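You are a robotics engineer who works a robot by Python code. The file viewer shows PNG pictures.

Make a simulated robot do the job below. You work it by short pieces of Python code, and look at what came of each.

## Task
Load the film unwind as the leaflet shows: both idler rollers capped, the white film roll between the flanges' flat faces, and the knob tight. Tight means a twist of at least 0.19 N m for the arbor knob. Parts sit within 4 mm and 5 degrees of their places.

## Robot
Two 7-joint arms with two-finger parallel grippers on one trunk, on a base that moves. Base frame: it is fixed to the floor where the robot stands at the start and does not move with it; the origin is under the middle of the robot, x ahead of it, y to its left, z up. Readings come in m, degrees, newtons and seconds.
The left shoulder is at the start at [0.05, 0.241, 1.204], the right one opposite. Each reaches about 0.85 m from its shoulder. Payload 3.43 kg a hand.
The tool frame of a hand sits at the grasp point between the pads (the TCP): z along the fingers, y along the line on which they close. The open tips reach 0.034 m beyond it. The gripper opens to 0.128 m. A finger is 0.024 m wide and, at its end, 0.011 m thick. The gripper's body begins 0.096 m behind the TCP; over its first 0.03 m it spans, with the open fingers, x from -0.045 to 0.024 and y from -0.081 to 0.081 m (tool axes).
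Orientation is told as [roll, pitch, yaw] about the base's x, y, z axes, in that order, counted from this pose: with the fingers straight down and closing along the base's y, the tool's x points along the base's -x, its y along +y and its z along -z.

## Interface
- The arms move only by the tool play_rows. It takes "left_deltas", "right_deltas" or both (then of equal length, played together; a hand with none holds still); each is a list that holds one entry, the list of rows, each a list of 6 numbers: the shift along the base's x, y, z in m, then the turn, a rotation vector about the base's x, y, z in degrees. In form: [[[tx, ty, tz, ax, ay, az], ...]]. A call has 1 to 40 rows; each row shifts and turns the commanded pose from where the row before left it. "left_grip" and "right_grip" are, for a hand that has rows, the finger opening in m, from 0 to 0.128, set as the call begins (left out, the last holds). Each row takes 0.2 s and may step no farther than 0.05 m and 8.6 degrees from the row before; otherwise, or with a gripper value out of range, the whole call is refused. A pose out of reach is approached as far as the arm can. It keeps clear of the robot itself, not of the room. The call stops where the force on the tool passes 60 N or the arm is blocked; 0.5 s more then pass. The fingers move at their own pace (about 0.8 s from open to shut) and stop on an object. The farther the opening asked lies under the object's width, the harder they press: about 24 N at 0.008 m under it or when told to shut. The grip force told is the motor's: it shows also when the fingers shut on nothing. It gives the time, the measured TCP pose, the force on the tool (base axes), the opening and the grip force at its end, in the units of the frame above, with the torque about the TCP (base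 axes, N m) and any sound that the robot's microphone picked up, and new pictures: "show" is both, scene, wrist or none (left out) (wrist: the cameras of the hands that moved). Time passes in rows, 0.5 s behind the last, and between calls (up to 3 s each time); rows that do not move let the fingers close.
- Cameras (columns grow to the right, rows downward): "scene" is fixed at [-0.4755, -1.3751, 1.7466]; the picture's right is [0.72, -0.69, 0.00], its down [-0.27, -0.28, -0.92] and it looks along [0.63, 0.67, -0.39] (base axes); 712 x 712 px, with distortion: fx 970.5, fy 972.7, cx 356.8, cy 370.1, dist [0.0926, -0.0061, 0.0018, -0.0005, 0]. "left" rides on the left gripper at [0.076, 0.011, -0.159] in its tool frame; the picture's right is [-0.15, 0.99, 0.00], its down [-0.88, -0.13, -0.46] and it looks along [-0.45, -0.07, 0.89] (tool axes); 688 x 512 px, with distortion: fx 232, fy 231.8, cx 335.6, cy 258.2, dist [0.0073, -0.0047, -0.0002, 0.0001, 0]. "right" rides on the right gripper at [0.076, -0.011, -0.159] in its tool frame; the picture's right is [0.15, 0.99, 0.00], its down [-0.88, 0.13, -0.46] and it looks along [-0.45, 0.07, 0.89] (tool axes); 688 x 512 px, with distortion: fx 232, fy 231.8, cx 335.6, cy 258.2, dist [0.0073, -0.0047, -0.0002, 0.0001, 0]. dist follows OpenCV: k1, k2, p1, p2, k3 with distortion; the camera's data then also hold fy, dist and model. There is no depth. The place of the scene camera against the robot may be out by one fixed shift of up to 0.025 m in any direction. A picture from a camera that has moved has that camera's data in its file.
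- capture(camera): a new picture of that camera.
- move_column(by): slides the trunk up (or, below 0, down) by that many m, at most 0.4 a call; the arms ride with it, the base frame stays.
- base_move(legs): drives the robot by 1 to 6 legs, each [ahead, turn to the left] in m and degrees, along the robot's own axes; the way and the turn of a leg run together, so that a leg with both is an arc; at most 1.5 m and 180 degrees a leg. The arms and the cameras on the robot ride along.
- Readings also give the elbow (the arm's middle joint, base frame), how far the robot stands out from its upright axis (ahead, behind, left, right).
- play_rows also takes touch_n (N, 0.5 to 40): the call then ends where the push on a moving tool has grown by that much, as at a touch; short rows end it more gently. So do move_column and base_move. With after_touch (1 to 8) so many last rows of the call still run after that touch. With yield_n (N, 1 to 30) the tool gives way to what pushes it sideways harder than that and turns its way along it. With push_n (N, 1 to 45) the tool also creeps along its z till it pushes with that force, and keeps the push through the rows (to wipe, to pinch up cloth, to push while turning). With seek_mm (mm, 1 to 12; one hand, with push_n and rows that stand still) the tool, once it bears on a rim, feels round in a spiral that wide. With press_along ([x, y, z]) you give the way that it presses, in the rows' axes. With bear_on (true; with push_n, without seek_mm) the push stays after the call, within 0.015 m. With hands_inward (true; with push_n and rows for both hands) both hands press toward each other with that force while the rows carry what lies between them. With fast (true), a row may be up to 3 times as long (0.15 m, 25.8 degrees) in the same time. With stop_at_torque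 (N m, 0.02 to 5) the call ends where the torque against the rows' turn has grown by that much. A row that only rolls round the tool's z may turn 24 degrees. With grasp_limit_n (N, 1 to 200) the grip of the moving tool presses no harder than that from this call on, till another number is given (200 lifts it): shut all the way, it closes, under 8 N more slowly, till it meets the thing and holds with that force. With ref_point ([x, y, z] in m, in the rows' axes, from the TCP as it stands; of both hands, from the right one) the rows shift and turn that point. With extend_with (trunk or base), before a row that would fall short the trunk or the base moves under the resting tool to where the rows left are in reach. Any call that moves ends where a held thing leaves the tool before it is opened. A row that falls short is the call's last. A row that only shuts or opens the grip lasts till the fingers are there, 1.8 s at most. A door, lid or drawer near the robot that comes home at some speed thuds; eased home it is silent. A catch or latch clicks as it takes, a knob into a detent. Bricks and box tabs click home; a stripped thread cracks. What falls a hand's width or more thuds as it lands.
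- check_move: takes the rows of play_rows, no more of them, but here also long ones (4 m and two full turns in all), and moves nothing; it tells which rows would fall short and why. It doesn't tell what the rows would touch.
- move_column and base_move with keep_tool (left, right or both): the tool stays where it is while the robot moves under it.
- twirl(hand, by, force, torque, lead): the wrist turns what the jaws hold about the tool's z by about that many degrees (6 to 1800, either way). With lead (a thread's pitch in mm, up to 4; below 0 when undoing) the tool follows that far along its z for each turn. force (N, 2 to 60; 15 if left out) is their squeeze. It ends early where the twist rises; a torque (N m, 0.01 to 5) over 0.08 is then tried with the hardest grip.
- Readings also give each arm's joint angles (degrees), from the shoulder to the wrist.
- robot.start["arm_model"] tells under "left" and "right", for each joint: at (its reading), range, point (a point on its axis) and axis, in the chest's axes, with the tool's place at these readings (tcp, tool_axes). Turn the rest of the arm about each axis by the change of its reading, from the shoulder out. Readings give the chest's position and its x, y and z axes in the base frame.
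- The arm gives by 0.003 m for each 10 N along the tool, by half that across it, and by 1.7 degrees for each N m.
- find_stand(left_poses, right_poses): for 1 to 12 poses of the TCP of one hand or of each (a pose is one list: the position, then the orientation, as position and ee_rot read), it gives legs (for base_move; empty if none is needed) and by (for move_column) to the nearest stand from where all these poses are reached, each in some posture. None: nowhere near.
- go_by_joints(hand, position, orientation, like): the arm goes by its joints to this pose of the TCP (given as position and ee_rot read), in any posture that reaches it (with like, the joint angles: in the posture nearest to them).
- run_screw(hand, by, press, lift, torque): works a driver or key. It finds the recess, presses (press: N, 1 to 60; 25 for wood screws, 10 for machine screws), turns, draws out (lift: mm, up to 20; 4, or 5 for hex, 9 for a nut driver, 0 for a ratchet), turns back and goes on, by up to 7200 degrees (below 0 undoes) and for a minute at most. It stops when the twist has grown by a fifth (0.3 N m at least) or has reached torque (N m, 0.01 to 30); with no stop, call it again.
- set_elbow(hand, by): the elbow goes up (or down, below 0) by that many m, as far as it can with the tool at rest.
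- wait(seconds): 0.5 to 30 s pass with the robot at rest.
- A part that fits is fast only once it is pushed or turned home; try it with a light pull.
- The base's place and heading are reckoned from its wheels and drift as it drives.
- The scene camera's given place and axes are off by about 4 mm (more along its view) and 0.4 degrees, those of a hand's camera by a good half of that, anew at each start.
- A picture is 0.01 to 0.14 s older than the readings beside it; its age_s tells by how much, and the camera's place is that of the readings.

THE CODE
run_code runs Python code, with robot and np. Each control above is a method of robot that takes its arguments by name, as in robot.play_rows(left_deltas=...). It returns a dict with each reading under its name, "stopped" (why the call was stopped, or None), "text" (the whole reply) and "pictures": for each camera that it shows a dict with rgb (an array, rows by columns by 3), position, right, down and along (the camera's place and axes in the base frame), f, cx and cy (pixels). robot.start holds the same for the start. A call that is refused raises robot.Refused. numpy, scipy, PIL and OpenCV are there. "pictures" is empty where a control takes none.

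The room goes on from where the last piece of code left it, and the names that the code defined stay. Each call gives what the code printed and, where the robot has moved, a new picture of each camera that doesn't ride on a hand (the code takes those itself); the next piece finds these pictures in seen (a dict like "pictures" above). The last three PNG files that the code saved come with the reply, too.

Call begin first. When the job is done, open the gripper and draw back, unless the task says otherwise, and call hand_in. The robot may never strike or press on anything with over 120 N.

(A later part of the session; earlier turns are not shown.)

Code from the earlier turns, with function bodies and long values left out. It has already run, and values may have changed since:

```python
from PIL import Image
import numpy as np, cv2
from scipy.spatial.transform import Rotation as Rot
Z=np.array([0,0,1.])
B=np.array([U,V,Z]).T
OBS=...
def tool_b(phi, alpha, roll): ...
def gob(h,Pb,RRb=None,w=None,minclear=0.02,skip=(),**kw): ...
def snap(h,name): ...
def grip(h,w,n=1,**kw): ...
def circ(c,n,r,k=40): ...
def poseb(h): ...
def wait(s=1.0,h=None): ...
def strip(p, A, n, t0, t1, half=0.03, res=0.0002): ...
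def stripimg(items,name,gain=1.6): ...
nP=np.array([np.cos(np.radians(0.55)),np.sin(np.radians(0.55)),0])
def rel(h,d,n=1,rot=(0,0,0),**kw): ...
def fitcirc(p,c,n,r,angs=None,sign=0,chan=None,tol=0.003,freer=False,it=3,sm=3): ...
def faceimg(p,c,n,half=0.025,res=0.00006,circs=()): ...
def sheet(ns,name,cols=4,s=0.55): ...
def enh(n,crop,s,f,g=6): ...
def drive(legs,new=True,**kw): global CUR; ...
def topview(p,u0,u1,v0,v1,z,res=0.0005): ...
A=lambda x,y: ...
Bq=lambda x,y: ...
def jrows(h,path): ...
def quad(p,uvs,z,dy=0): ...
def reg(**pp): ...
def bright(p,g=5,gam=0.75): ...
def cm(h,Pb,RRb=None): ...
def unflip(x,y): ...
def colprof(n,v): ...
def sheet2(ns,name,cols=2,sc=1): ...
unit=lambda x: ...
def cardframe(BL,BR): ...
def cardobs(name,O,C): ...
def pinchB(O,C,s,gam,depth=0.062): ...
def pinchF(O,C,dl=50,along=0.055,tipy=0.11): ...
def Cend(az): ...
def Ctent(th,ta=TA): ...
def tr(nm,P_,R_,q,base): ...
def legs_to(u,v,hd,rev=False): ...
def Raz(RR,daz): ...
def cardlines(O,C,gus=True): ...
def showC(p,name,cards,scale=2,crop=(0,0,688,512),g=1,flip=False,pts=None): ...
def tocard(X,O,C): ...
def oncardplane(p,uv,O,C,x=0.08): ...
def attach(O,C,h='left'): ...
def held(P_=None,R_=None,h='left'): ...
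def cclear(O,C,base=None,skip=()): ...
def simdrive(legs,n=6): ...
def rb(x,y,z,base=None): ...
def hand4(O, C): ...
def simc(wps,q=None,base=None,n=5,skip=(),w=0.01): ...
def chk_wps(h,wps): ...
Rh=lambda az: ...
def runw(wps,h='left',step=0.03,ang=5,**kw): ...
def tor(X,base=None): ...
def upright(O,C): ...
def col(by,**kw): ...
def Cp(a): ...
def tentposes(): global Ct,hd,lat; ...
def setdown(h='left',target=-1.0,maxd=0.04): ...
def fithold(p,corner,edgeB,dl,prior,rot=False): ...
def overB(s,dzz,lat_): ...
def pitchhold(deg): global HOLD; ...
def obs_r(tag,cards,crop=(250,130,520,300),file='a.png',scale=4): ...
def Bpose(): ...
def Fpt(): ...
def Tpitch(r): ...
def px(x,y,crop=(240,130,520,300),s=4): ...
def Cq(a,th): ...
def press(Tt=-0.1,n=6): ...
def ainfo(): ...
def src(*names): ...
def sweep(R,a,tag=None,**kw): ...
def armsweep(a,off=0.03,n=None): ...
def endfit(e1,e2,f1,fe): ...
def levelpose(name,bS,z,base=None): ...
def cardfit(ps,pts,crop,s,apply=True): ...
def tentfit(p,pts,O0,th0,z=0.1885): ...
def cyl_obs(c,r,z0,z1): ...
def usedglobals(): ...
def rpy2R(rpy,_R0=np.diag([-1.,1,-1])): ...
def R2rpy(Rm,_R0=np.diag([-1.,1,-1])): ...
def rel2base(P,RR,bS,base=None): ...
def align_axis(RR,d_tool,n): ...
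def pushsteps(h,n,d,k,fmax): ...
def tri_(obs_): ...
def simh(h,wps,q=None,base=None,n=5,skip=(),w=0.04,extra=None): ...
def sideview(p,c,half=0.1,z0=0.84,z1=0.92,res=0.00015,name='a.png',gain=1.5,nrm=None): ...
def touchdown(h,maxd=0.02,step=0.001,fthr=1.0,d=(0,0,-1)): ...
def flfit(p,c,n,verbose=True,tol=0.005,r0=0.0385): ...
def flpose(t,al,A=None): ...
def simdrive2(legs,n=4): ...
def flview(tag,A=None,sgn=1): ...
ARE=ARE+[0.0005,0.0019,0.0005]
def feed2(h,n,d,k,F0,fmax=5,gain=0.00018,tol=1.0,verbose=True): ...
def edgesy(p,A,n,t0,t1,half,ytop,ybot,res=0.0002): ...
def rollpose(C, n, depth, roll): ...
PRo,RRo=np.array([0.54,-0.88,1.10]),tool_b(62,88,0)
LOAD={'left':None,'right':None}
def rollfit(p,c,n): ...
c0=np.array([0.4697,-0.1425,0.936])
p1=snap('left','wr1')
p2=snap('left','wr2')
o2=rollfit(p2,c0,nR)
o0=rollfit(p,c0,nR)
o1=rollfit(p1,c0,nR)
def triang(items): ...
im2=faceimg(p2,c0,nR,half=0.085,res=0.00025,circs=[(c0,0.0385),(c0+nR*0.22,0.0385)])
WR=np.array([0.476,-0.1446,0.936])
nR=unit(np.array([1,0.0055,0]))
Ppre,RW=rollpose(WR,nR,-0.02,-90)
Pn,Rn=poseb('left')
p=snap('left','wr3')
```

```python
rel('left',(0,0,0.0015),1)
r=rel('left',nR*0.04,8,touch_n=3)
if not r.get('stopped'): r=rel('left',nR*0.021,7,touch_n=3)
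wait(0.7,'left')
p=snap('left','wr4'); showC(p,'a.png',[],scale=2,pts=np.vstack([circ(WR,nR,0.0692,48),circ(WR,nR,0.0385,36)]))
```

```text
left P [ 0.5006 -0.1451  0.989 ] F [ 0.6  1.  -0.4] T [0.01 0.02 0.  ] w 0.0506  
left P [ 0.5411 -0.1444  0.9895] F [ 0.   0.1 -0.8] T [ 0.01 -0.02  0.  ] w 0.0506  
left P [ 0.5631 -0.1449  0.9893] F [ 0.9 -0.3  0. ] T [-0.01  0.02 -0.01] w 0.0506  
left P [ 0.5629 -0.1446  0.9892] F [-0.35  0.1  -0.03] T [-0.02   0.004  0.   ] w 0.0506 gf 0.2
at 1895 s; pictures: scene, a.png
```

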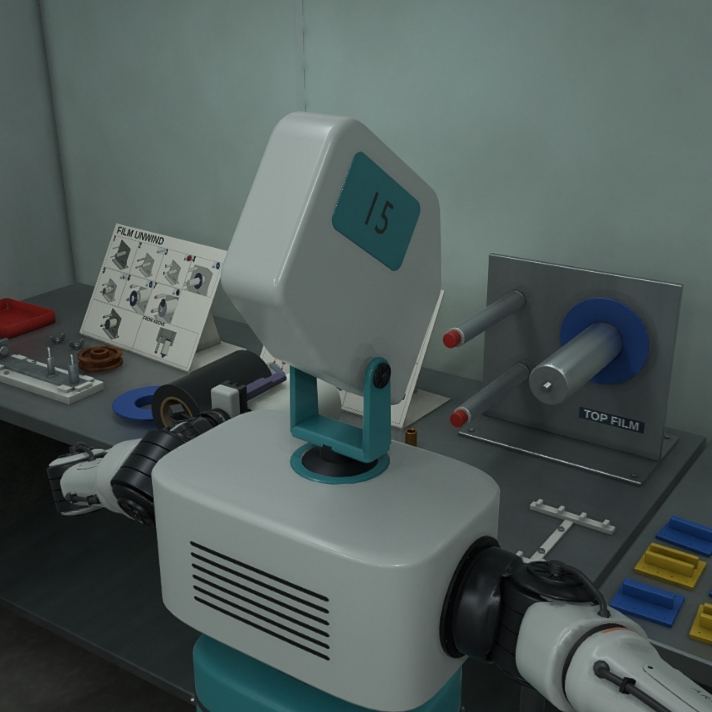

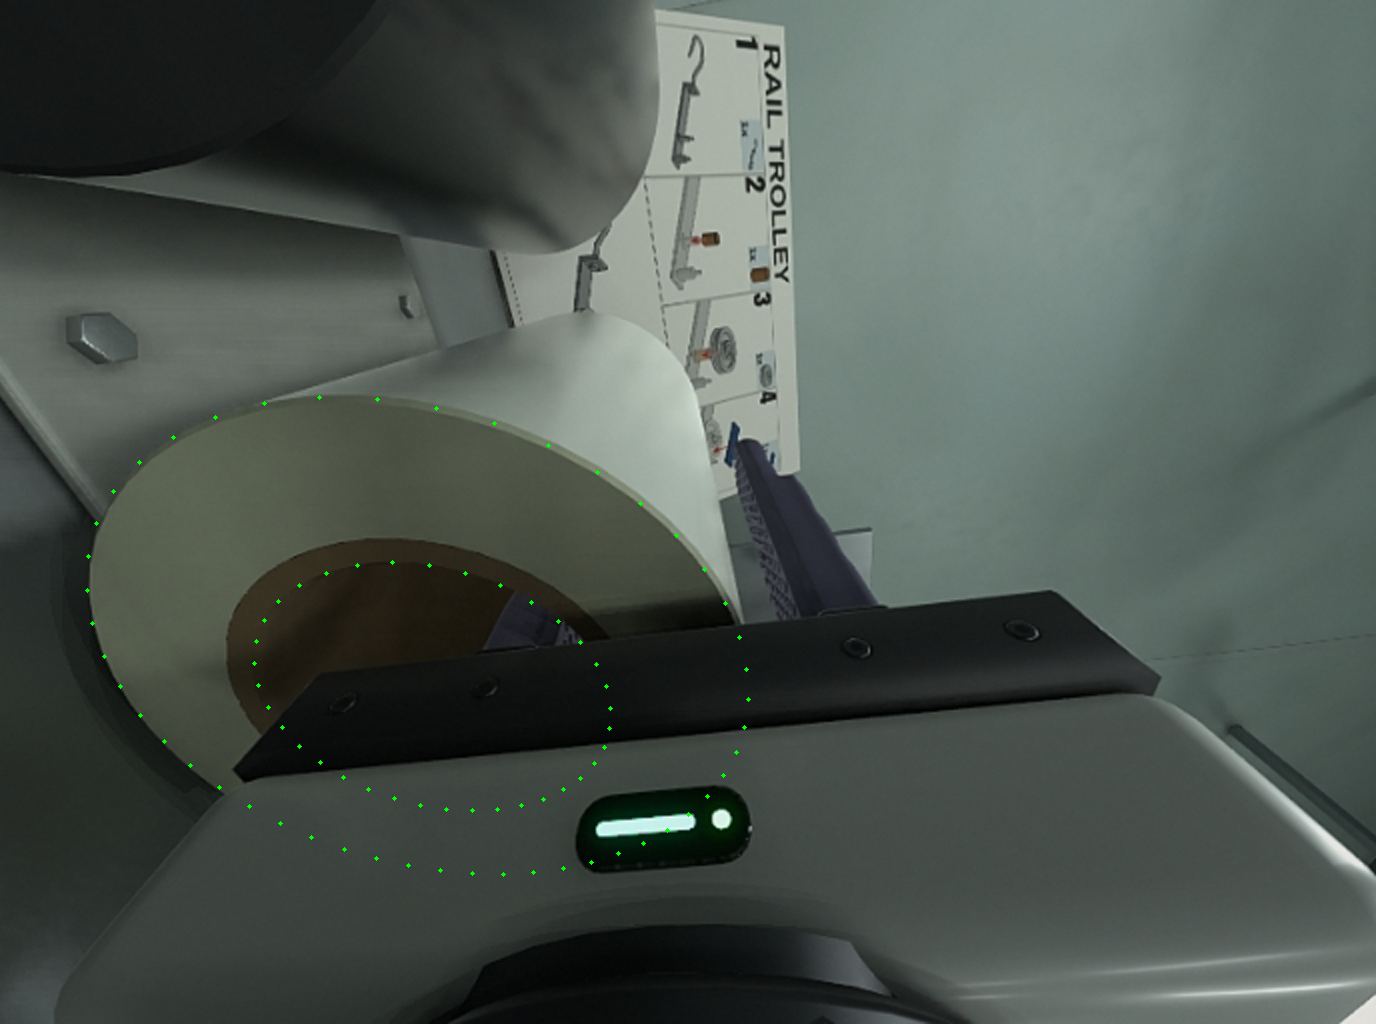

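```python
grip('left',0.0,2)
wait(1,'left')
Pg,Rg=poseb('left')
for i in range(5):
    rel('left',(0,0,0.002),2); wait(0.5,'left')
Pn,Rn=poseb('left'); print(np.round(np.degrees(Rot.from_matrix(Rn@Rg.T).as_rotvec()),2))
p=snap('left','wr5'); showC(p,'a.png',[],scale=2,pts=np.vstack([circ(WR,nR,0.0692,48),circ(WR,nR,0.0385,36)]))
```

```text
left p [0.5714, 0.0026, 0.986] rot [90.0, -0.2, -77.6] F [-1.9, 1.5, -0.4] T [0.22, -1.33, -0.16] w 0.0331 gf 24.3 J [30.6, 60.5, -36.4, 59.2, 30.2, 18.2, -52.4]
  | left joints allow a turn about the tool's z of: [180.0, -240.0] | stops so far: 2
left P [ 0.5628 -0.1436  0.9864] F [ 0.15  0.07 -1.08] T [ 0.002 -1.269  0.15 ] w 0.0329 gf 23.9 
left P [ 0.5628 -0.1436  0.9868] F [ 1.1  0.3 -6.2] T [-0.03  0.01 -0.04] w 0.0329  
left P [ 0.5629 -0.1435  0.9869] F [-1.03  0.24 -6.91] T [0.029 0.229 0.07 ] w 0.0328 gf 20.5 
left P [ 0.5628 -0.144   0.9868] F [ 1.7  1.4 -9.5] T [ 0.06 -0.92  0.23] w 0.0327  
left P [ 0.5627 -0.1439  0.9869] F [ -1.23   0.23 -10.76] T [ 0.012 -0.228  0.07 ] w 0.0327 gf 24.7 
left P [ 0.5641 -0.1434  0.9882] F [ -0.4   1.5 -15.1] T [ 0.07 -0.01  0.15] w 0.0327  
left P [ 0.5641 -0.1432  0.9882] F [ -0.01   0.7  -16.19] T [0.002 0.01  0.03 ] w 0.0327 gf 24.1 
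left P [ 0.5638 -0.1434  0.9884] F [  0.9   0.  -17.6] T [ 0.04 -0.06  0.07] w 0.0327  
left P [ 0.5637 -0.1432  0.9884] F [  0.67   0.7  -17.32] T [-0.043  0.04   0.01 ] w 0.0327 gf 24.1 
left P [ 0.5621 -0.1444  0.9897] F [  1.1   0.3 -19.3] T [-0.01  0.35  0.03] w 0.0327  
left P [ 0.5621 -0.1446  0.9897] F [ -0.44   0.04 -20.05] T [-0.02   0.332  0.05 ] w 0.0327 gf 23.9 
[-0.01  1.3  -0.  ]
at 1903 s; pictures: scene, a.png
```

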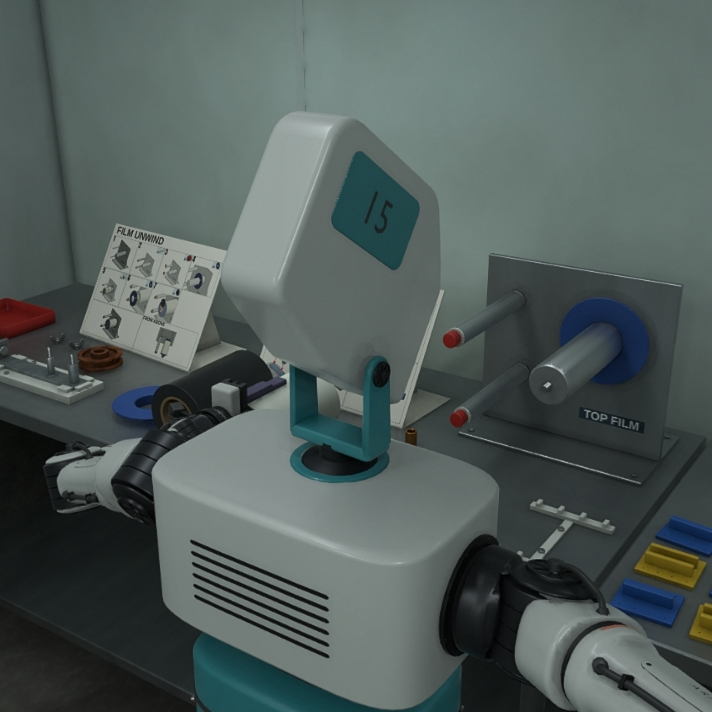

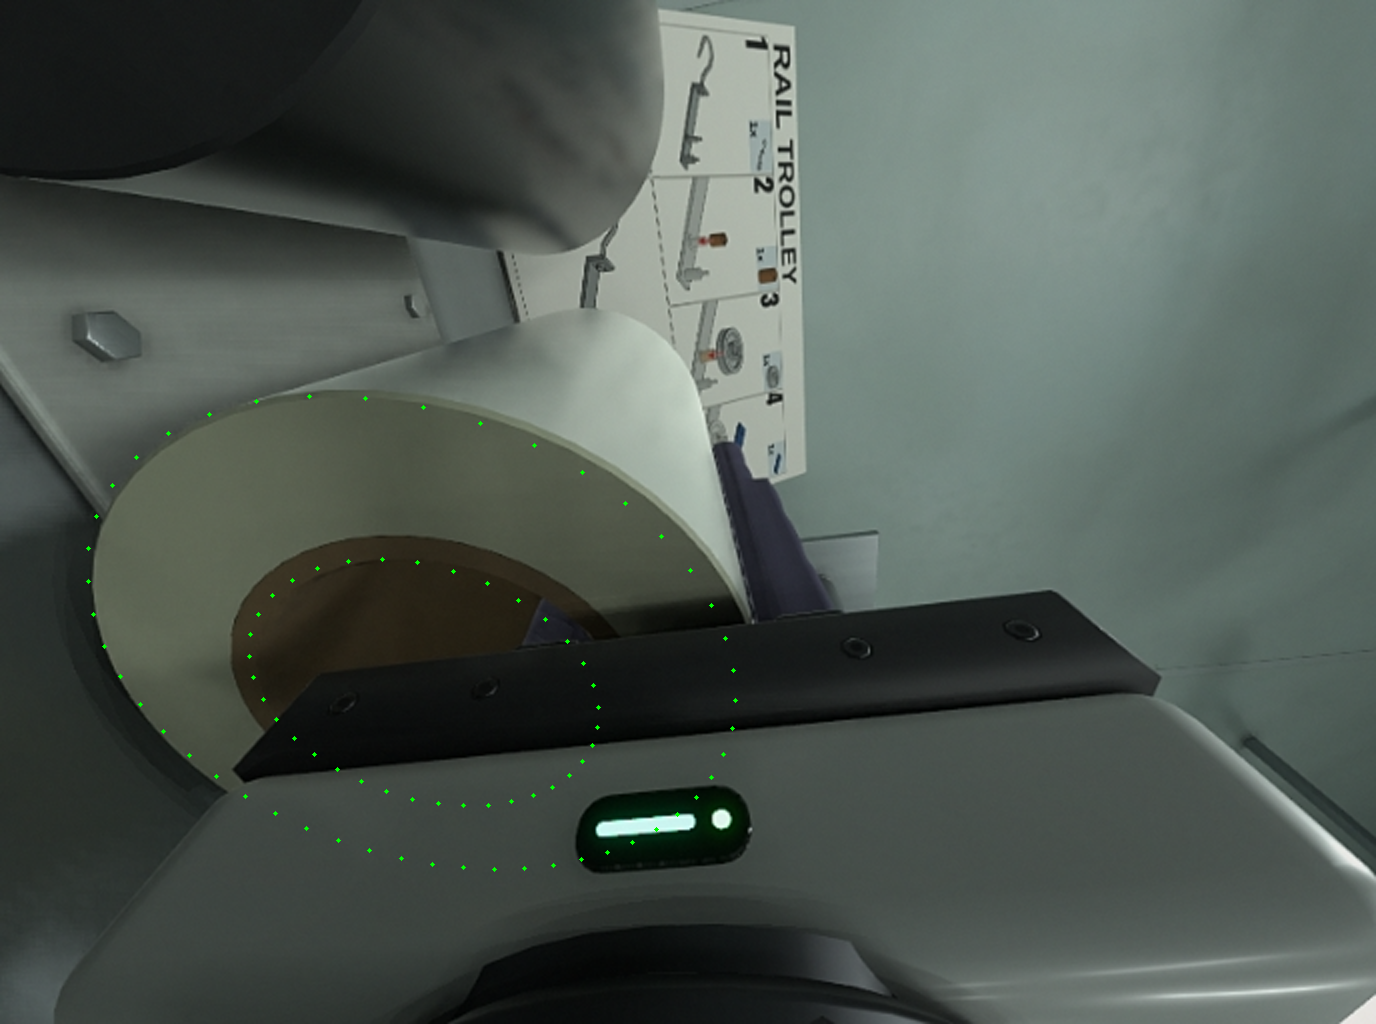

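```python
for i in range(4):
    rel('left',(0,0,0.005),2); wait(0.5,'left')
Pn,Rn=poseb('left'); print(np.round(np.degrees(Rot.from_matrix(Rn@RW.T).as_rotvec()),2))
p=snap('left','wr6'); showC(p,'a.png',[],scale=2)
```

```text
left P [ 0.5625 -0.1442  0.9926] F [  0.5   0.3 -22.7] T [0.02 0.44 0.02] w 0.0327  
left P [ 0.5625 -0.144   0.9922] F [ -0.07   0.17 -21.49] T [0.015 0.447 0.02 ] w 0.0327 gf 23.7 
left P [ 0.5624 -0.1427  0.9996] F [ -0.    0.3 -20.9] T [-0.03  0.47 -0.01] w 0.0327  
left P [ 0.5628 -0.145   1.0002] F [ -0.17  -0.08 -21.61] T [-0.022  0.465  0.01 ] w 0.0327 gf 24.3 
left P [ 0.5629 -0.1431  1.0058] F [  0.2   0.2 -21.7] T [-0.02  0.46  0.03] w 0.0327  
left P [ 0.5628 -0.143   1.0056] F [ -0.21  -0.22 -21.15] T [ 0.021  0.476 -0.03 ] w 0.0327 gf 24.2 
left P [ 0.5609 -0.146   1.0191] F [ -0.8   0.2 -20.9] T [-0.01  0.47 -0.02] w 0.0327  
left P [ 0.561  -0.1459  1.0186] F [ -0.09   0.07 -21.06] T [ 0.01  0.52 -0.01] w 0.0327 gf 24.2 
[-0.21  1.1   0.2 ]
at 1909 s; pictures: scene, a.png
```

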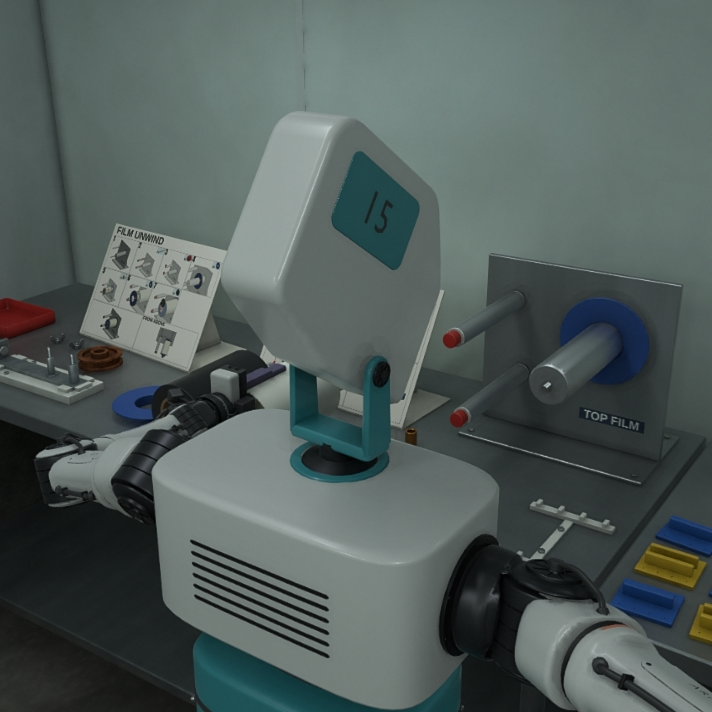

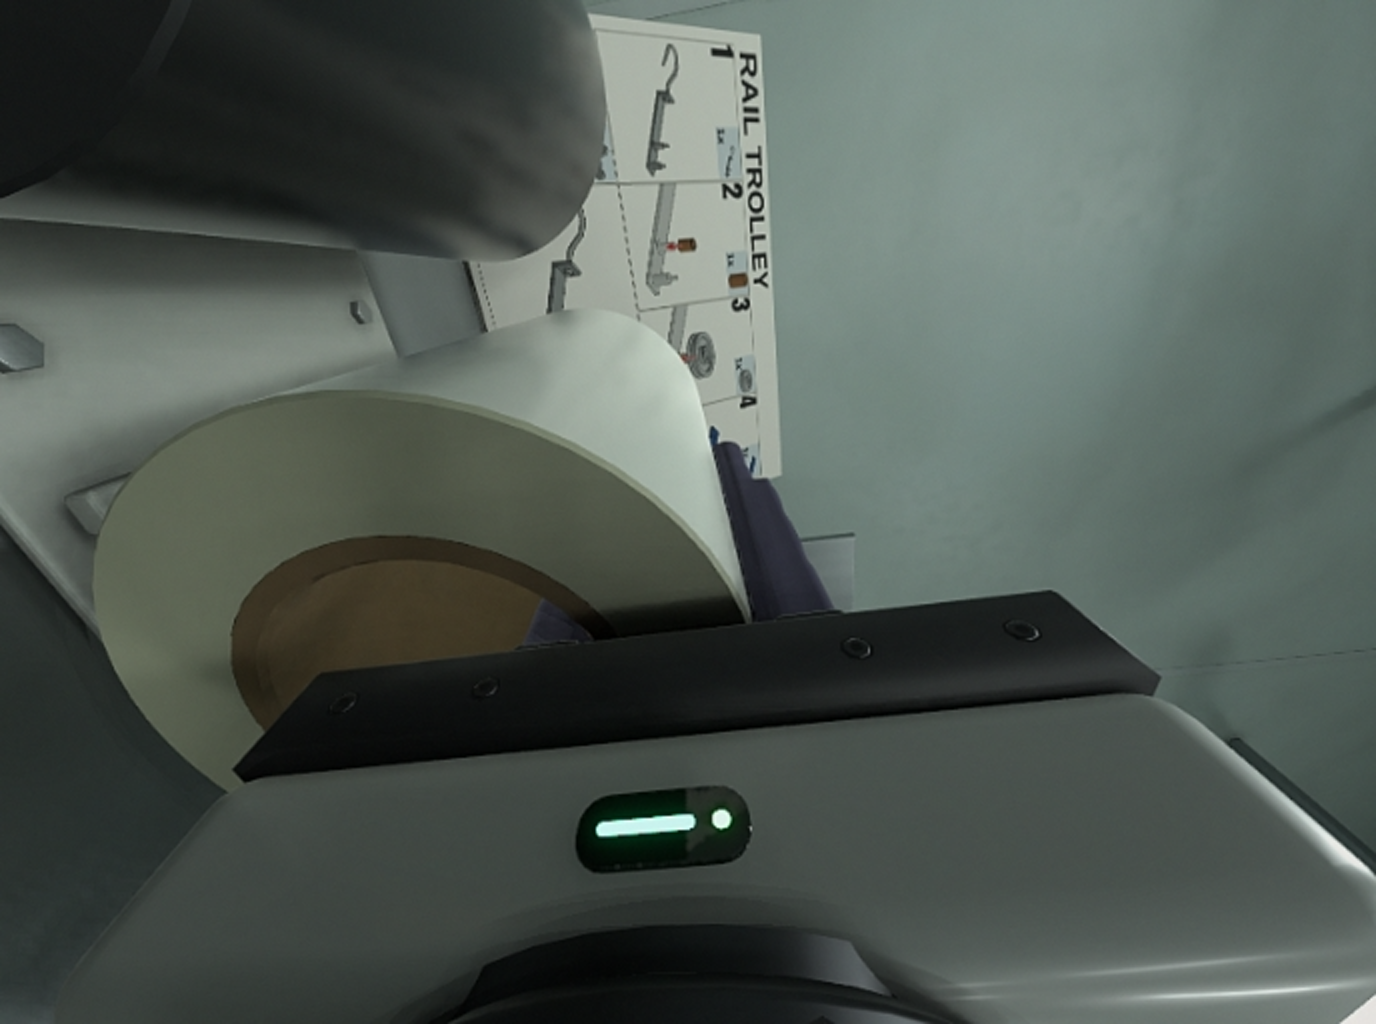

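```python
OBSw=OBS.pop('white')
# roll in the tool frame
print(np.round(RW,2))
ROn=RW.T@(WR-np.array([0.5629,-0.1446,0.9892])); print(ROn)
ROn=np.array([0,ROn[1],-0.087]); RON=np.array([0,0,1.])
th=np.radians(np.arange(0,360,15))
ROP=np.vstack([ROn+RON*t+0.07*np.c_[np.cos(th),np.sin(th),0*th] for t in np.linspace(0,0.22,6)])
LOAD['left']=ROP
w=[rollpose(WR+[-0.01,0,0.10],nR,0.121,-90),rollpose(WR+[-0.07,0,0.17],nR,0.121,-90),rollpose(np.array([0.39,-0.4,1.105]),nP,0.121,-90),rollpose(ARE-nP*0.28,nP,0.121,-90),rollpose(ARE-nP*0.245,nP,0.121,-90)]
q=simh('left',w,w=0.033,extra=ROP)
chk_wps('left',w) if False else None
print(poseb('right'))
```

```text
[[-0.01  0.    1.  ]
 [ 1.   -0.    0.01]
 [ 0.    1.   -0.  ]]
[ 0.0005 -0.0532 -0.0869]
[ 0.553 -0.144  1.09 ] arm ('black', 0.075, 'cam') load ('black', 0.026) e 0.0 [ 32.  73. -34.  75.  33.   7. -48.] elb [ 0.02 -0.19  1.12]
[ 0.493 -0.144  1.16 ] arm ('black', 0.106, 'body') load ('black', 0.056) e 0.0 [-25.  83.  24.  91.  39.   2. -45.] elb [-0.04 -0.17  1.17]
[ 0.477 -0.399  1.158] arm ('pinU', 0.17, 'tip') load ('pinU', 0.061) e 0.0 [ 16.  49.  -8. 128.   5. -49. -44.] elb [ 0.03 -0.25  1.01]
[ 0.476 -0.664  1.156] arm ('arbor', 0.143, 'tip') load ('arbor', 0.041) e 0.0 [ 35.   6. -44. 119. -34. -75. -47.] elb [ 0.14 -0.46  0.96]
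[ 0.511 -0.664  1.156] arm ('arbor', 0.108, 'tip') load ('arbor', 0.038) e 0.0 [ 38.   6. -42. 112. -31. -70. -45.] elb [ 0.16 -0.46  0.97]
(array([ 0.2085, -1.156 ,  1.1003]), array([[ 0.0065,  0.7244,  0.6893],
       [ 0.0025, -0.6894,  0.7244],
       [ 1.    , -0.003 , -0.0063]]))
at 1909 s; pictures: none, as the robot has not moved
```

```python
chk_wps('left',w[:4])
print([j['range'] for j in robot.start['arm_model']['left']['joints']] if 'joints' in robot.start['arm_model']['left'] else robot.start['arm_model']['left'].keys())
runw(w[:2],h='left',step=0.01,ang=2)
wait(0.7,'left')
Pn,Rn=poseb('left'); print(np.round(np.degrees(Rot.from_matrix(Rn@RW.T).as_rotvec()),2))
p=snap('left','wr7'); showC(p,'a.png',[],scale=1)
```

```text
every row is in reach
dict_keys(['at', 'range', 'point', 'axis', 'slides', 'tcp', 'tool_axes'])
   [ 33.  72. -35.  74.  32.   8. -46.] elb [ 0.0241 -0.1908  1.1197] [('black', 0.092, 'body'), ('table', 0.157, 'body')]
   [-22.  84.  21.  90.  41.   2. -47.] elb [-0.0403 -0.1732  1.1674] [('black', 0.157, 'body'), ('table', 0.229, 'body')]
left P [ 0.4944 -0.1434  1.159 ] F [  0.23   0.09 -21.31] T [-0.012  0.514  0.   ] w 0.0327 gf 23.7 
[-0.3  -0.1   0.11]
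at 1914 s; pictures: scene, a.png
```

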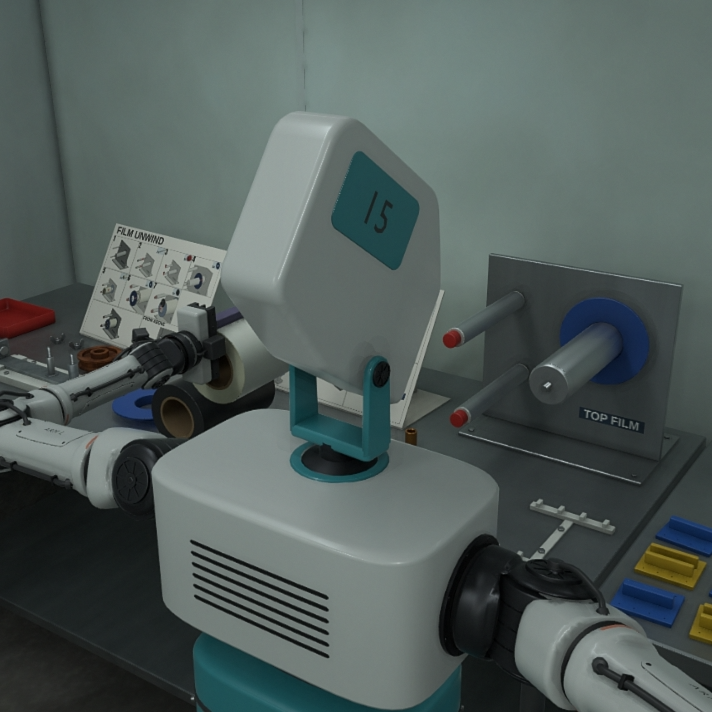

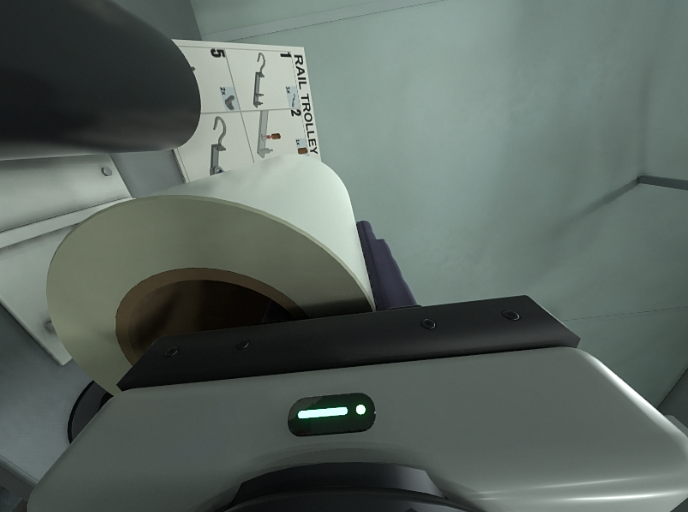

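```python
runw(w[2:4],h='left',step=0.012,ang=2)
wait(0.7,'left')
Pn,Rn=poseb('left'); print(np.round(np.degrees(Rot.from_matrix(Rn@w[3][1].T).as_rotvec()),2))
print(PRo,np.round(RRo,2))
wr_=[(np.array([0.38,-1.03,1.10]),tool_b(54,88,0)),(PRo,RRo)]
simh('right',wr_,w=0.016); chk_wps('right',wr_)
p=snap('left','wr8'); showC(p,'a.png',[],scale=1,pts=circ(ARE,nP,0.0375,36))
```

```text
[ 16.  48.  -7. 128.   6. -49. -46.] elb [ 0.0286 -0.2543  1.0051] [('pinU', 0.17, 'tip'), ('knob', 0.222, 'body')]
   [ 35.   6. -43. 119. -34. -74. -48.] elb [ 0.1407 -0.4671  0.9552] [('arbor', 0.143, 'tip'), ('table', 0.23, 'body')]
left P [ 0.4753 -0.6634  1.1568] F [  0.08  -0.09 -21.47] T [-0.04   0.479 -0.01 ] w 0.0327 gf 23.8 
[0.4  0.2  0.27]
[ 0.54 -0.88  1.1 ] [[ 0.02  0.88  0.47]
 [ 0.03 -0.47  0.88]
 [ 1.    0.   -0.03]]
[ 0.38 -1.03  1.1 ] arm ('table', 0.214, 'box') load  e 0.0 [  76.   91.  -93.  106.   12.   41. -114.] elb [-0.04 -1.28  1.2 ]
[ 0.54 -0.88  1.1 ] arm ('arbor', 0.183, 'tip') load  e 0.0 [  82.   51.  -94.   76.    9.   37. -106.] elb [ 0.16 -1.2   1.17]
every row is in reach
at 1926 s; pictures: scene, a.png
```

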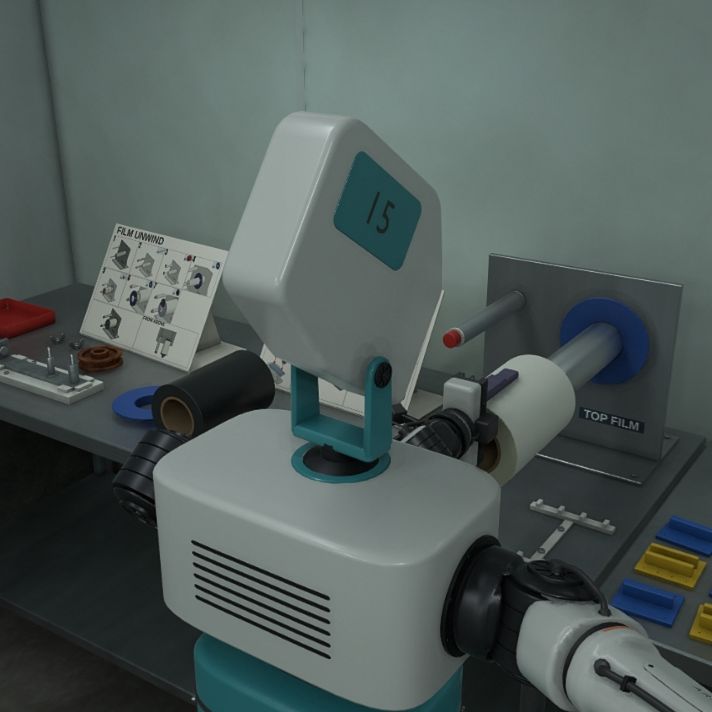

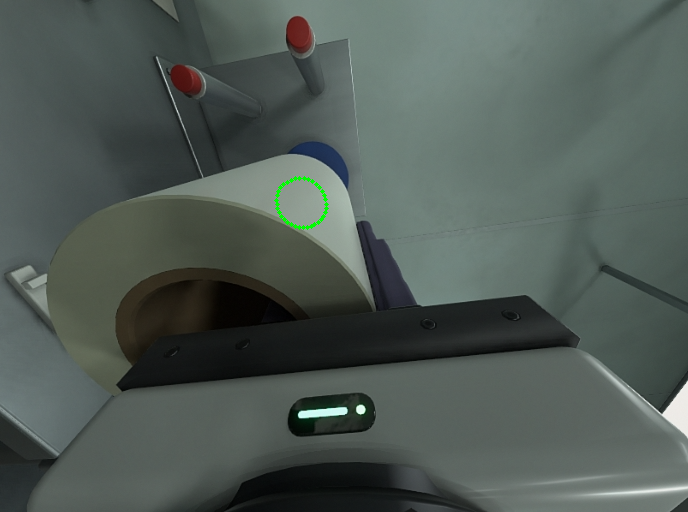

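```python
runw(wr_,h='right',step=0.03,ang=5)
wait(1)
def rollaxis():
    Pn,Rn=poseb('left'); return Pn+Rn@ROn, Rn@RON
pr=snap('right','ro1'); c,n=rollaxis(); print(c,n)
pts=np.vstack([circ(ARE,nP,0.0375,36),circ(c,n,0.0692,48),circ(c+n*0.22,n,0.0692,48),circ(ARE+nP*0.2444,nP,0.085,48)])
showC(pr,'a.png',[],scale=2,pts=pts)
```

```text
[  74.   92.  -92.  107.   13.   41. -115.] elb [-0.0435 -1.2766  1.1971] [('table', 0.213, 'box'), ('arbor', 0.403, 'tip')]
   [  80.   51.  -91.   76.    6.   37. -104.] elb [ 0.1555 -1.1962  1.1662] [('arbor', 0.182, 'tip'), ('table', 0.199, 'wrist')]
left P [ 0.4753 -0.6634  1.157 ] F [ -0.22   0.05 -21.4 ] T [-0.042  0.469  0.02 ] w 0.0327 gf 23.9 
right P [ 0.5403 -0.8795  1.1005] F [-0.03  0.08 -0.14] T [-0.017  0.014  0.01 ] w 0.0159 gf 0.0 
[ 0.3882 -0.6642  1.104 ] [ 0.9999  0.0126 -0.0017]
at 1931 s; pictures: scene, a.png
```

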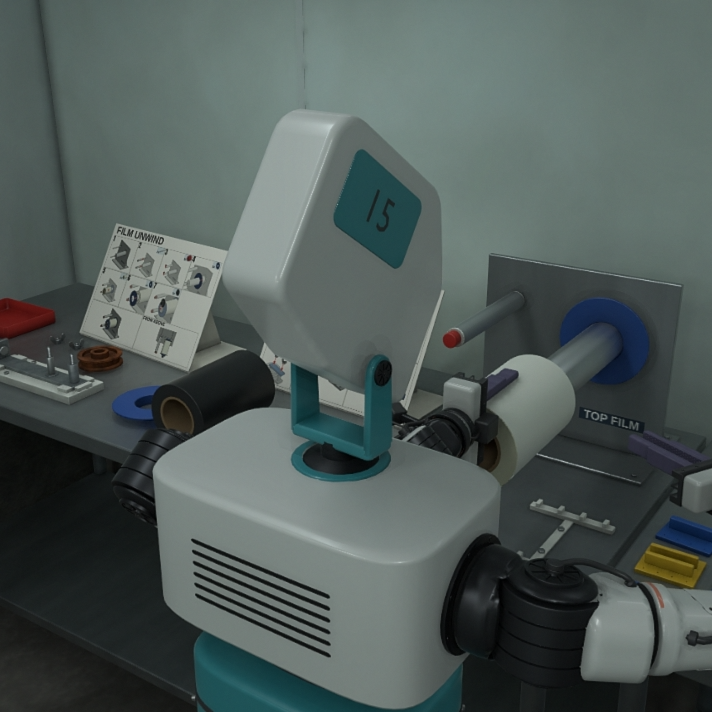

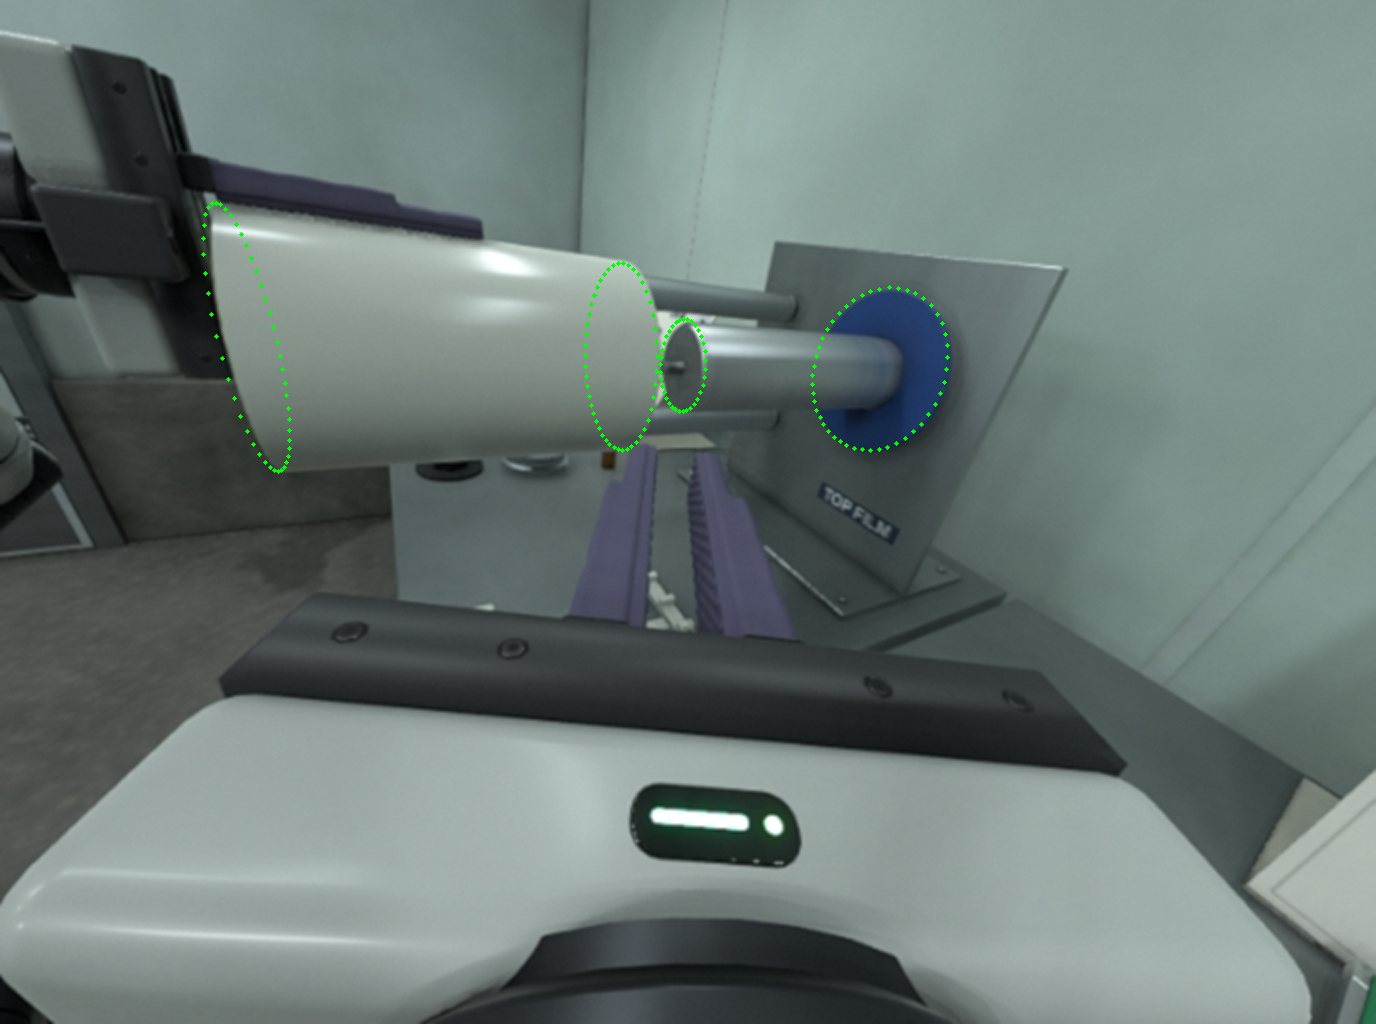

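```python
def rollmeas(pp,tr0,tr1,ta0,ta1,label=''):
    # silhouette middle line of the roll and of the arbor against the axis (ARE,nP)
    o=np.array(pp['position']); d=o-ARE; d-=nP*(d@nP); D=np.linalg.norm(d)
    sr=0.0692/np.sqrt(1-(0.0692/D)**2); sa=0.0375/np.sqrt(1-(0.0375/D)**2)
    (k1,k2),e2=edgesy(pp,ARE,nP,tr0,tr1,0.09,sr,-sr); km=(k1+k2)/2
    (a1,a2),_=edgesy(pp,ARE,nP,ta0,ta1,0.06,sa,-sa); ka=(a1+a2)/2
    tm=(tr0+tr1)/2; tam=(ta0+ta1)/2
    print(label,'e2',np.round(e2,2),'roll mid@tr1 %.1f mm slope %.2f deg (top %.2f bot %.2f) half %.1f (exp %.1f)'%(np.polyval(km,tr1)*1000,np.degrees(km[0]),np.degrees(k1[0]),np.degrees(k2[0]),np.polyval(k1-k2,tm)*500,sr*1000),'| arbor mid@0 %.1f slope %.2f half %.1f (exp %.1f)'%(ka[1]*1000,np.degrees(ka[0]),np.polyval(a1-a2,tam)*500,sa*1000))
    return km,ka,e2
ps=snap('scene','rs1')
items=[strip(pr,ARE,nP,-0.30,0.27,half=0.09,res=0.0004),strip(ps,ARE,nP,-0.30,0.27,half=0.09,res=0.0004)]
stripimg(items,'a.png',gain=1.3)
```

```text
at 1931 s; pictures: a.png
```

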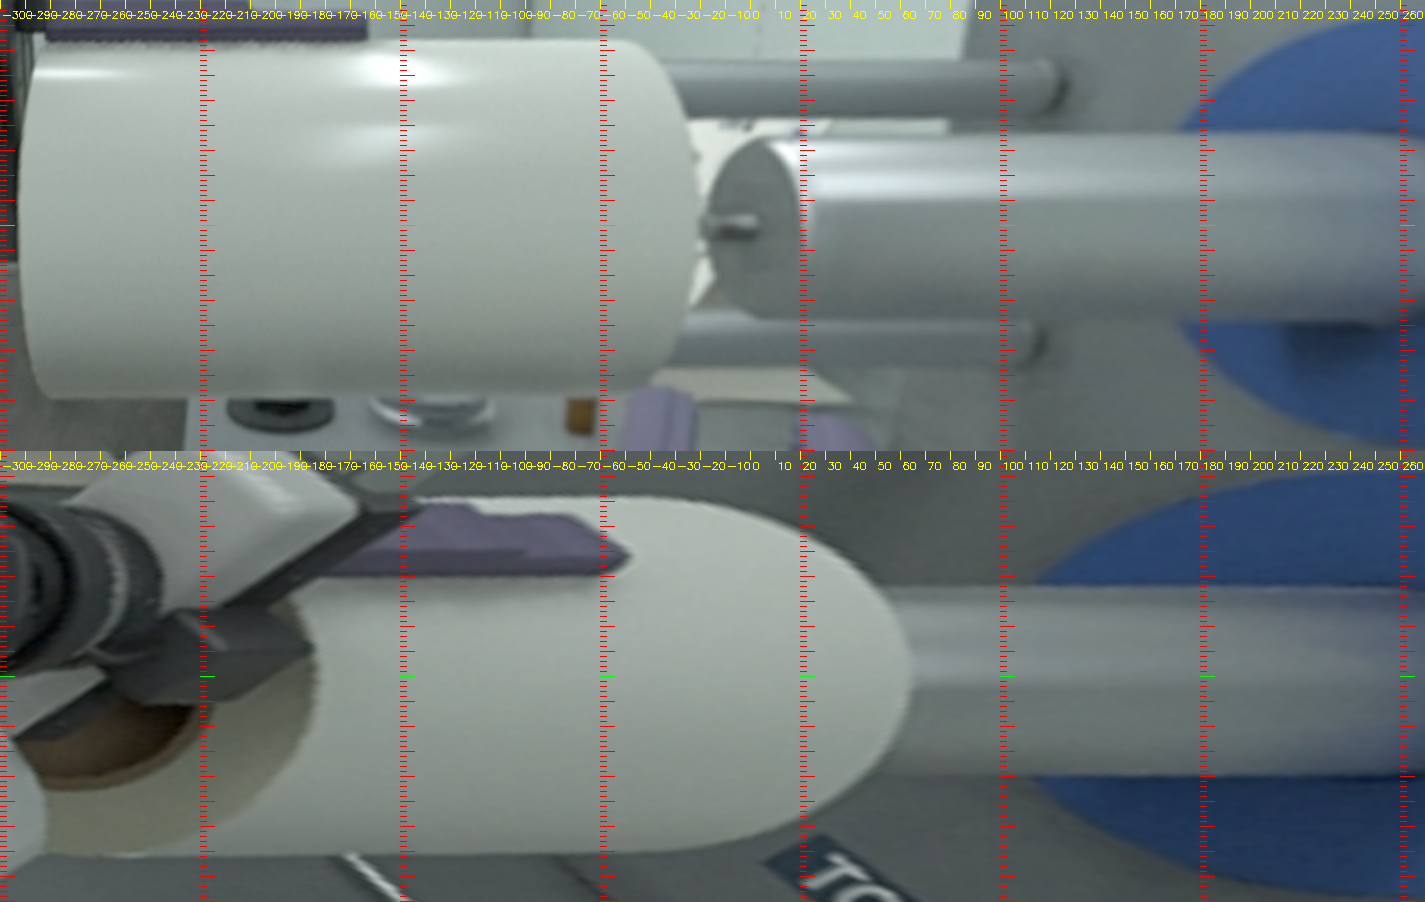

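```python
def rollmeas2(pp,tt,tb_,ta,label=''):
    o=np.array(pp['position']); d=o-ARE; d-=nP*(d@nP); D=np.linalg.norm(d)
    sr=0.0692/np.sqrt(1-(0.0692/D)**2); sa=0.0375/np.sqrt(1-(0.0375/D)**2)
    (k1,_),e2=edgesy(pp,ARE,nP,tt[0],tt[1],0.09,sr+0.001,-sr); (_,k2),e2=edgesy(pp,ARE,nP,tb_[0],tb_[1],0.09,sr,-sr+0.001)
    (a1,a2),_=edgesy(pp,ARE,nP,ta[0],ta[1],0.06,sa,-sa); ka=(a1+a2)/2
    tm=tt[1]-0.01; mid=np.polyval((k1+k2)/2,tm); am=np.polyval(ka,np.mean(ta))
    print(label,'e2',np.round(e2,2),'roll mid %.1f slopes top %.2f bot %.2f half %.1f (exp %.1f)'%(mid*1000,np.degrees(k1[0]),np.degrees(k2[0]),np.polyval(k1-k2,tm)*500,sr*1000),'| arbor mid %.1f slope %.2f half %.1f (exp %.1f)'%(am*1000,np.degrees(ka[0]),np.polyval(a1-a2,np.mean(ta))*500,sa*1000))
    return mid-am,e2
m1=rollmeas2(pr,(-0.16,-0.065),(-0.28,-0.065),(0.02,0.23),'right')
m2=rollmeas2(ps,(-0.135,-0.06),(-0.25,-0.06),(0.07,0.24),'scene')
a_=np.cross(Z,nP); A=np.array([[m[1]@a_,m[1][2]] for m in (m1,m2)]); print('offset v,z',np.linalg.solve(A,[m1[0],m2[0]])*1000)
```

```text
right e2 [-0.    0.23  0.97] roll mid 2.5 slopes top 1.30 bot -0.13 half 72.2 (exp 70.5) | arbor mid -0.1 slope -1.00 half 38.4 (exp 37.7)
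scene e2 [-0.01  0.75  0.66] roll mid 0.3 slopes top 0.15 bot 0.54 half 70.9 (exp 69.4) | arbor mid -1.7 slope -0.08 half 37.7 (exp 37.5)
offset v,z [0.3897 2.5682]
at 1931 s; pictures: none, as the robot has not moved
```

```python
rel('left',(0,-0.0003,-0.003),1,rot=(0,0,0))
r=rel('left',nP*0.05,10,touch_n=4)
wait(1,'left')
def rollview(tag):
    pr=snap('right','ro'+tag); ps=snap('scene','rs'+tag); c,n=rollaxis(); tf=(c+n*0.22-ARE)@nP; print('far face t',round(tf,4),'axis',np.round(n,4),'far centre off',np.round((c+n*0.22-ARE-nP*tf)*1000,1))
    items=[strip(pr,ARE,nP,-0.26,0.27,half=0.09,res=0.0004),strip(ps,ARE,nP,-0.26,0.27,half=0.09,res=0.0004)]
    stripimg(items,'a.png',gain=1.3); return pr,ps,tf
pr,ps,tf=rollview('2')
m1=rollmeas2(pr,(tf-0.10,tf-0.005),(tf-0.21,tf-0.005),(0.175,0.235),'right')
m2=rollmeas2(ps,(tf-0.07,tf),(tf-0.19,tf),(0.13,0.24),'scene')
A=np.array([[m[1]@a_,m[1][2]] for m in (m1,m2)]); print('offset v,z',np.linalg.solve(A,[m1[0],m2[0]])*1000)
```

```text
left P [ 0.4777 -0.6653  1.1531] F [ -0.4   0.2 -20.4] T [-0.02  0.51  0.  ] w 0.0327  
left P [ 0.5244 -0.6643  1.1554] F [ -0.9  -0.3 -21.2] T [-0.    0.51 -0.03] w 0.0327  
left P [ 0.5246 -0.6642  1.1553] F [  0.     0.15 -21.61] T [0.037 0.504 0.02 ] w 0.0327 gf 23.9 
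far face t -0.0111 axis [ 0.9999  0.0126 -0.0035] far centre off [-0.   0.  -0.4]
right e2 [-0.    0.23  0.97] roll mid 2.1 slopes top 0.39 bot 1.16 half 70.3 (exp 70.5) | arbor mid -0.7 slope -0.32 half 37.7 (exp 37.7)
scene e2 [-0.01  0.75  0.66] roll mid -0.5 slopes top 0.55 bot 0.48 half 71.0 (exp 69.4) | arbor mid -1.8 slope 0.04 half 37.8 (exp 37.5)
offset v,z [-0.9204  3.1141]
at 1936 s; pictures: scene, a.png
```

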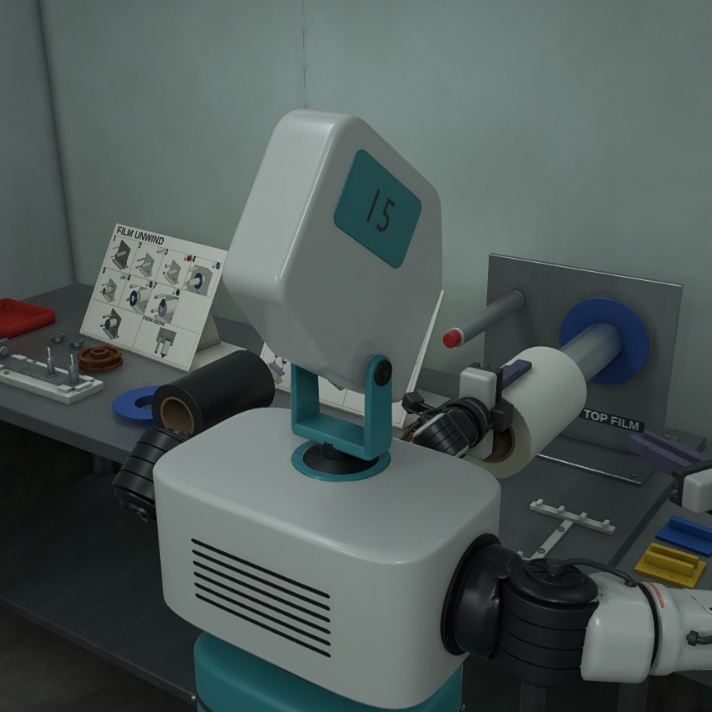

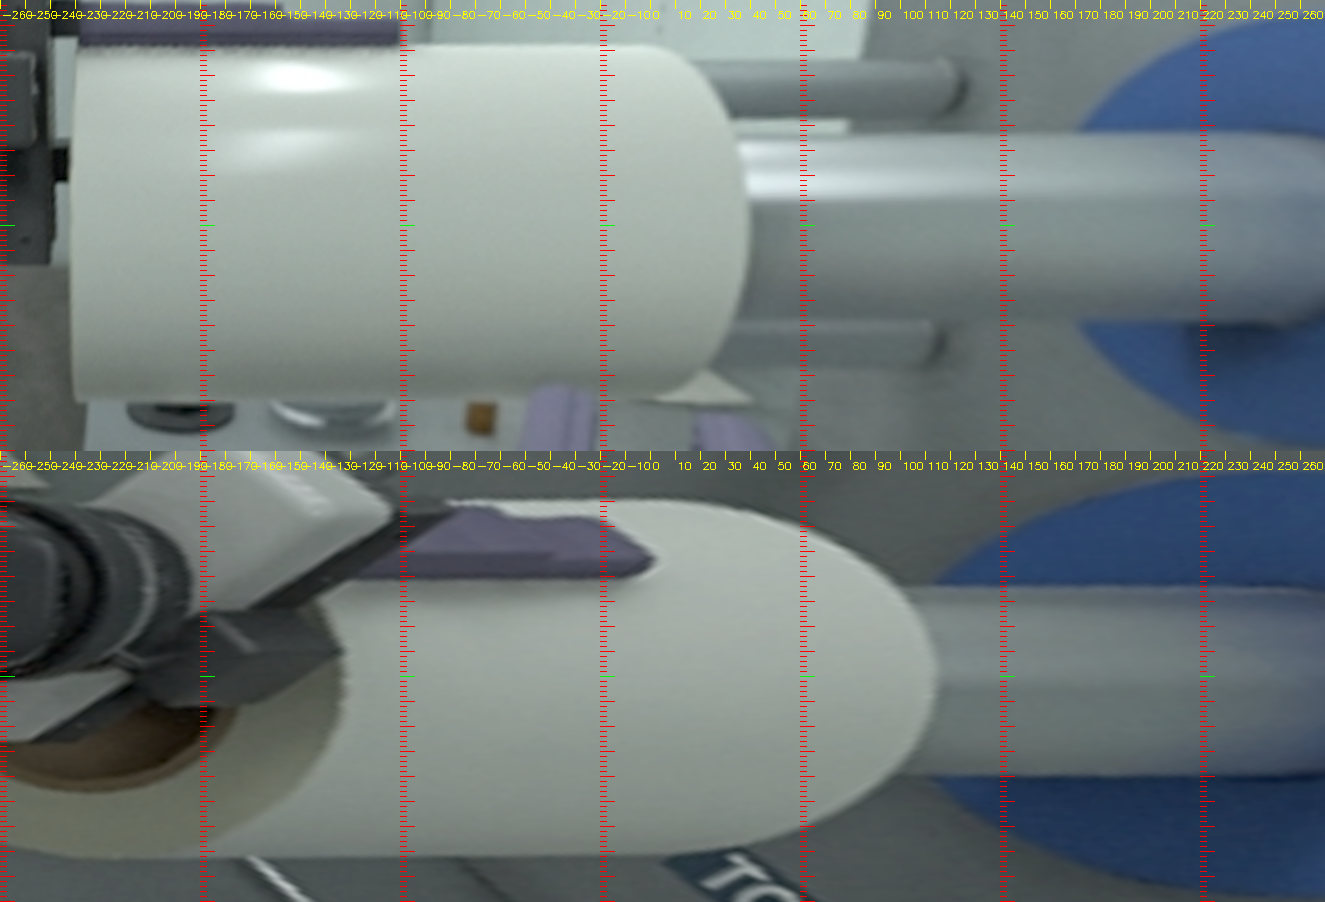

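```python
rel('left',(0,0.0002,-0.002),1)
r=wait(1.5,'left'); F0=B.T@np.array(r['left_mean force']); T0=B.T@np.array(r['left_ft_torque'])
feed2('left',nP,0.0025,10,F0,fmax=5,gain=0.0003,tol=1.5)
pr,ps,tf=rollview('3')
```

```text
left P [ 0.5255 -0.6624  1.1531] F [  0.1   0.1 -22. ] T [0.   0.49 0.  ] w 0.0327  
left P [ 0.5259 -0.6643  1.1532] F [ -0.19  -0.12 -21.26] T [-0.047  0.491  0.   ] w 0.0327 gf 24.6 
0 [1.5 0.3 0.3] F [ 0.4 -0.  -0.3] T [0.   0.52 0.  ] 0.0327  
1 [ 3.5  0.1 -0.2] F [ 0.2  0.4 -0. ] T [0.02 0.49 0.03] 0.0327  
2 [6.7 1.6 0.5] F [ 0.   0.2 -0.7] T [0.   0.52 0.03] 0.0327  
3 [8.3 1.9 0.1] F [-0.5  0.2  0.2] T [-0.06  0.49  0.02] 0.0327  
4 [11.8  1.7 -0.6] F [-0.   0.3  0.1] T [-0.01  0.47  0.02] 0.0327  
5 [14.1  1.9  1.4] F [ 0.4  0.  -0.2] T [0.01 0.51 0.03] 0.0327  
6 [16.7  2.7 -0.5] F [ 0.   0.2 -0.3] T [0.02 0.51 0.03] 0.0327  
7 [18.8  2.4  0.4] F [ 0.1 -0.   0. ] T [ 0.01  0.47 -0.03] 0.0327  
8 [21.   2.4 -1.9] F [ 0.1 -0.2 -0.2] T [-0.    0.46  0.  ] 0.0327  
9 [24.7  2.2 -0.3] F [ 0.1 -0.4 -0.3] T [-0.03  0.5   0.  ] 0.0327  
far face t 0.0149 axis [ 0.9999  0.0109 -0.0035] far centre off [-0.   1.6 -2.8]
at 1950 s; pictures: scene, a.png
```

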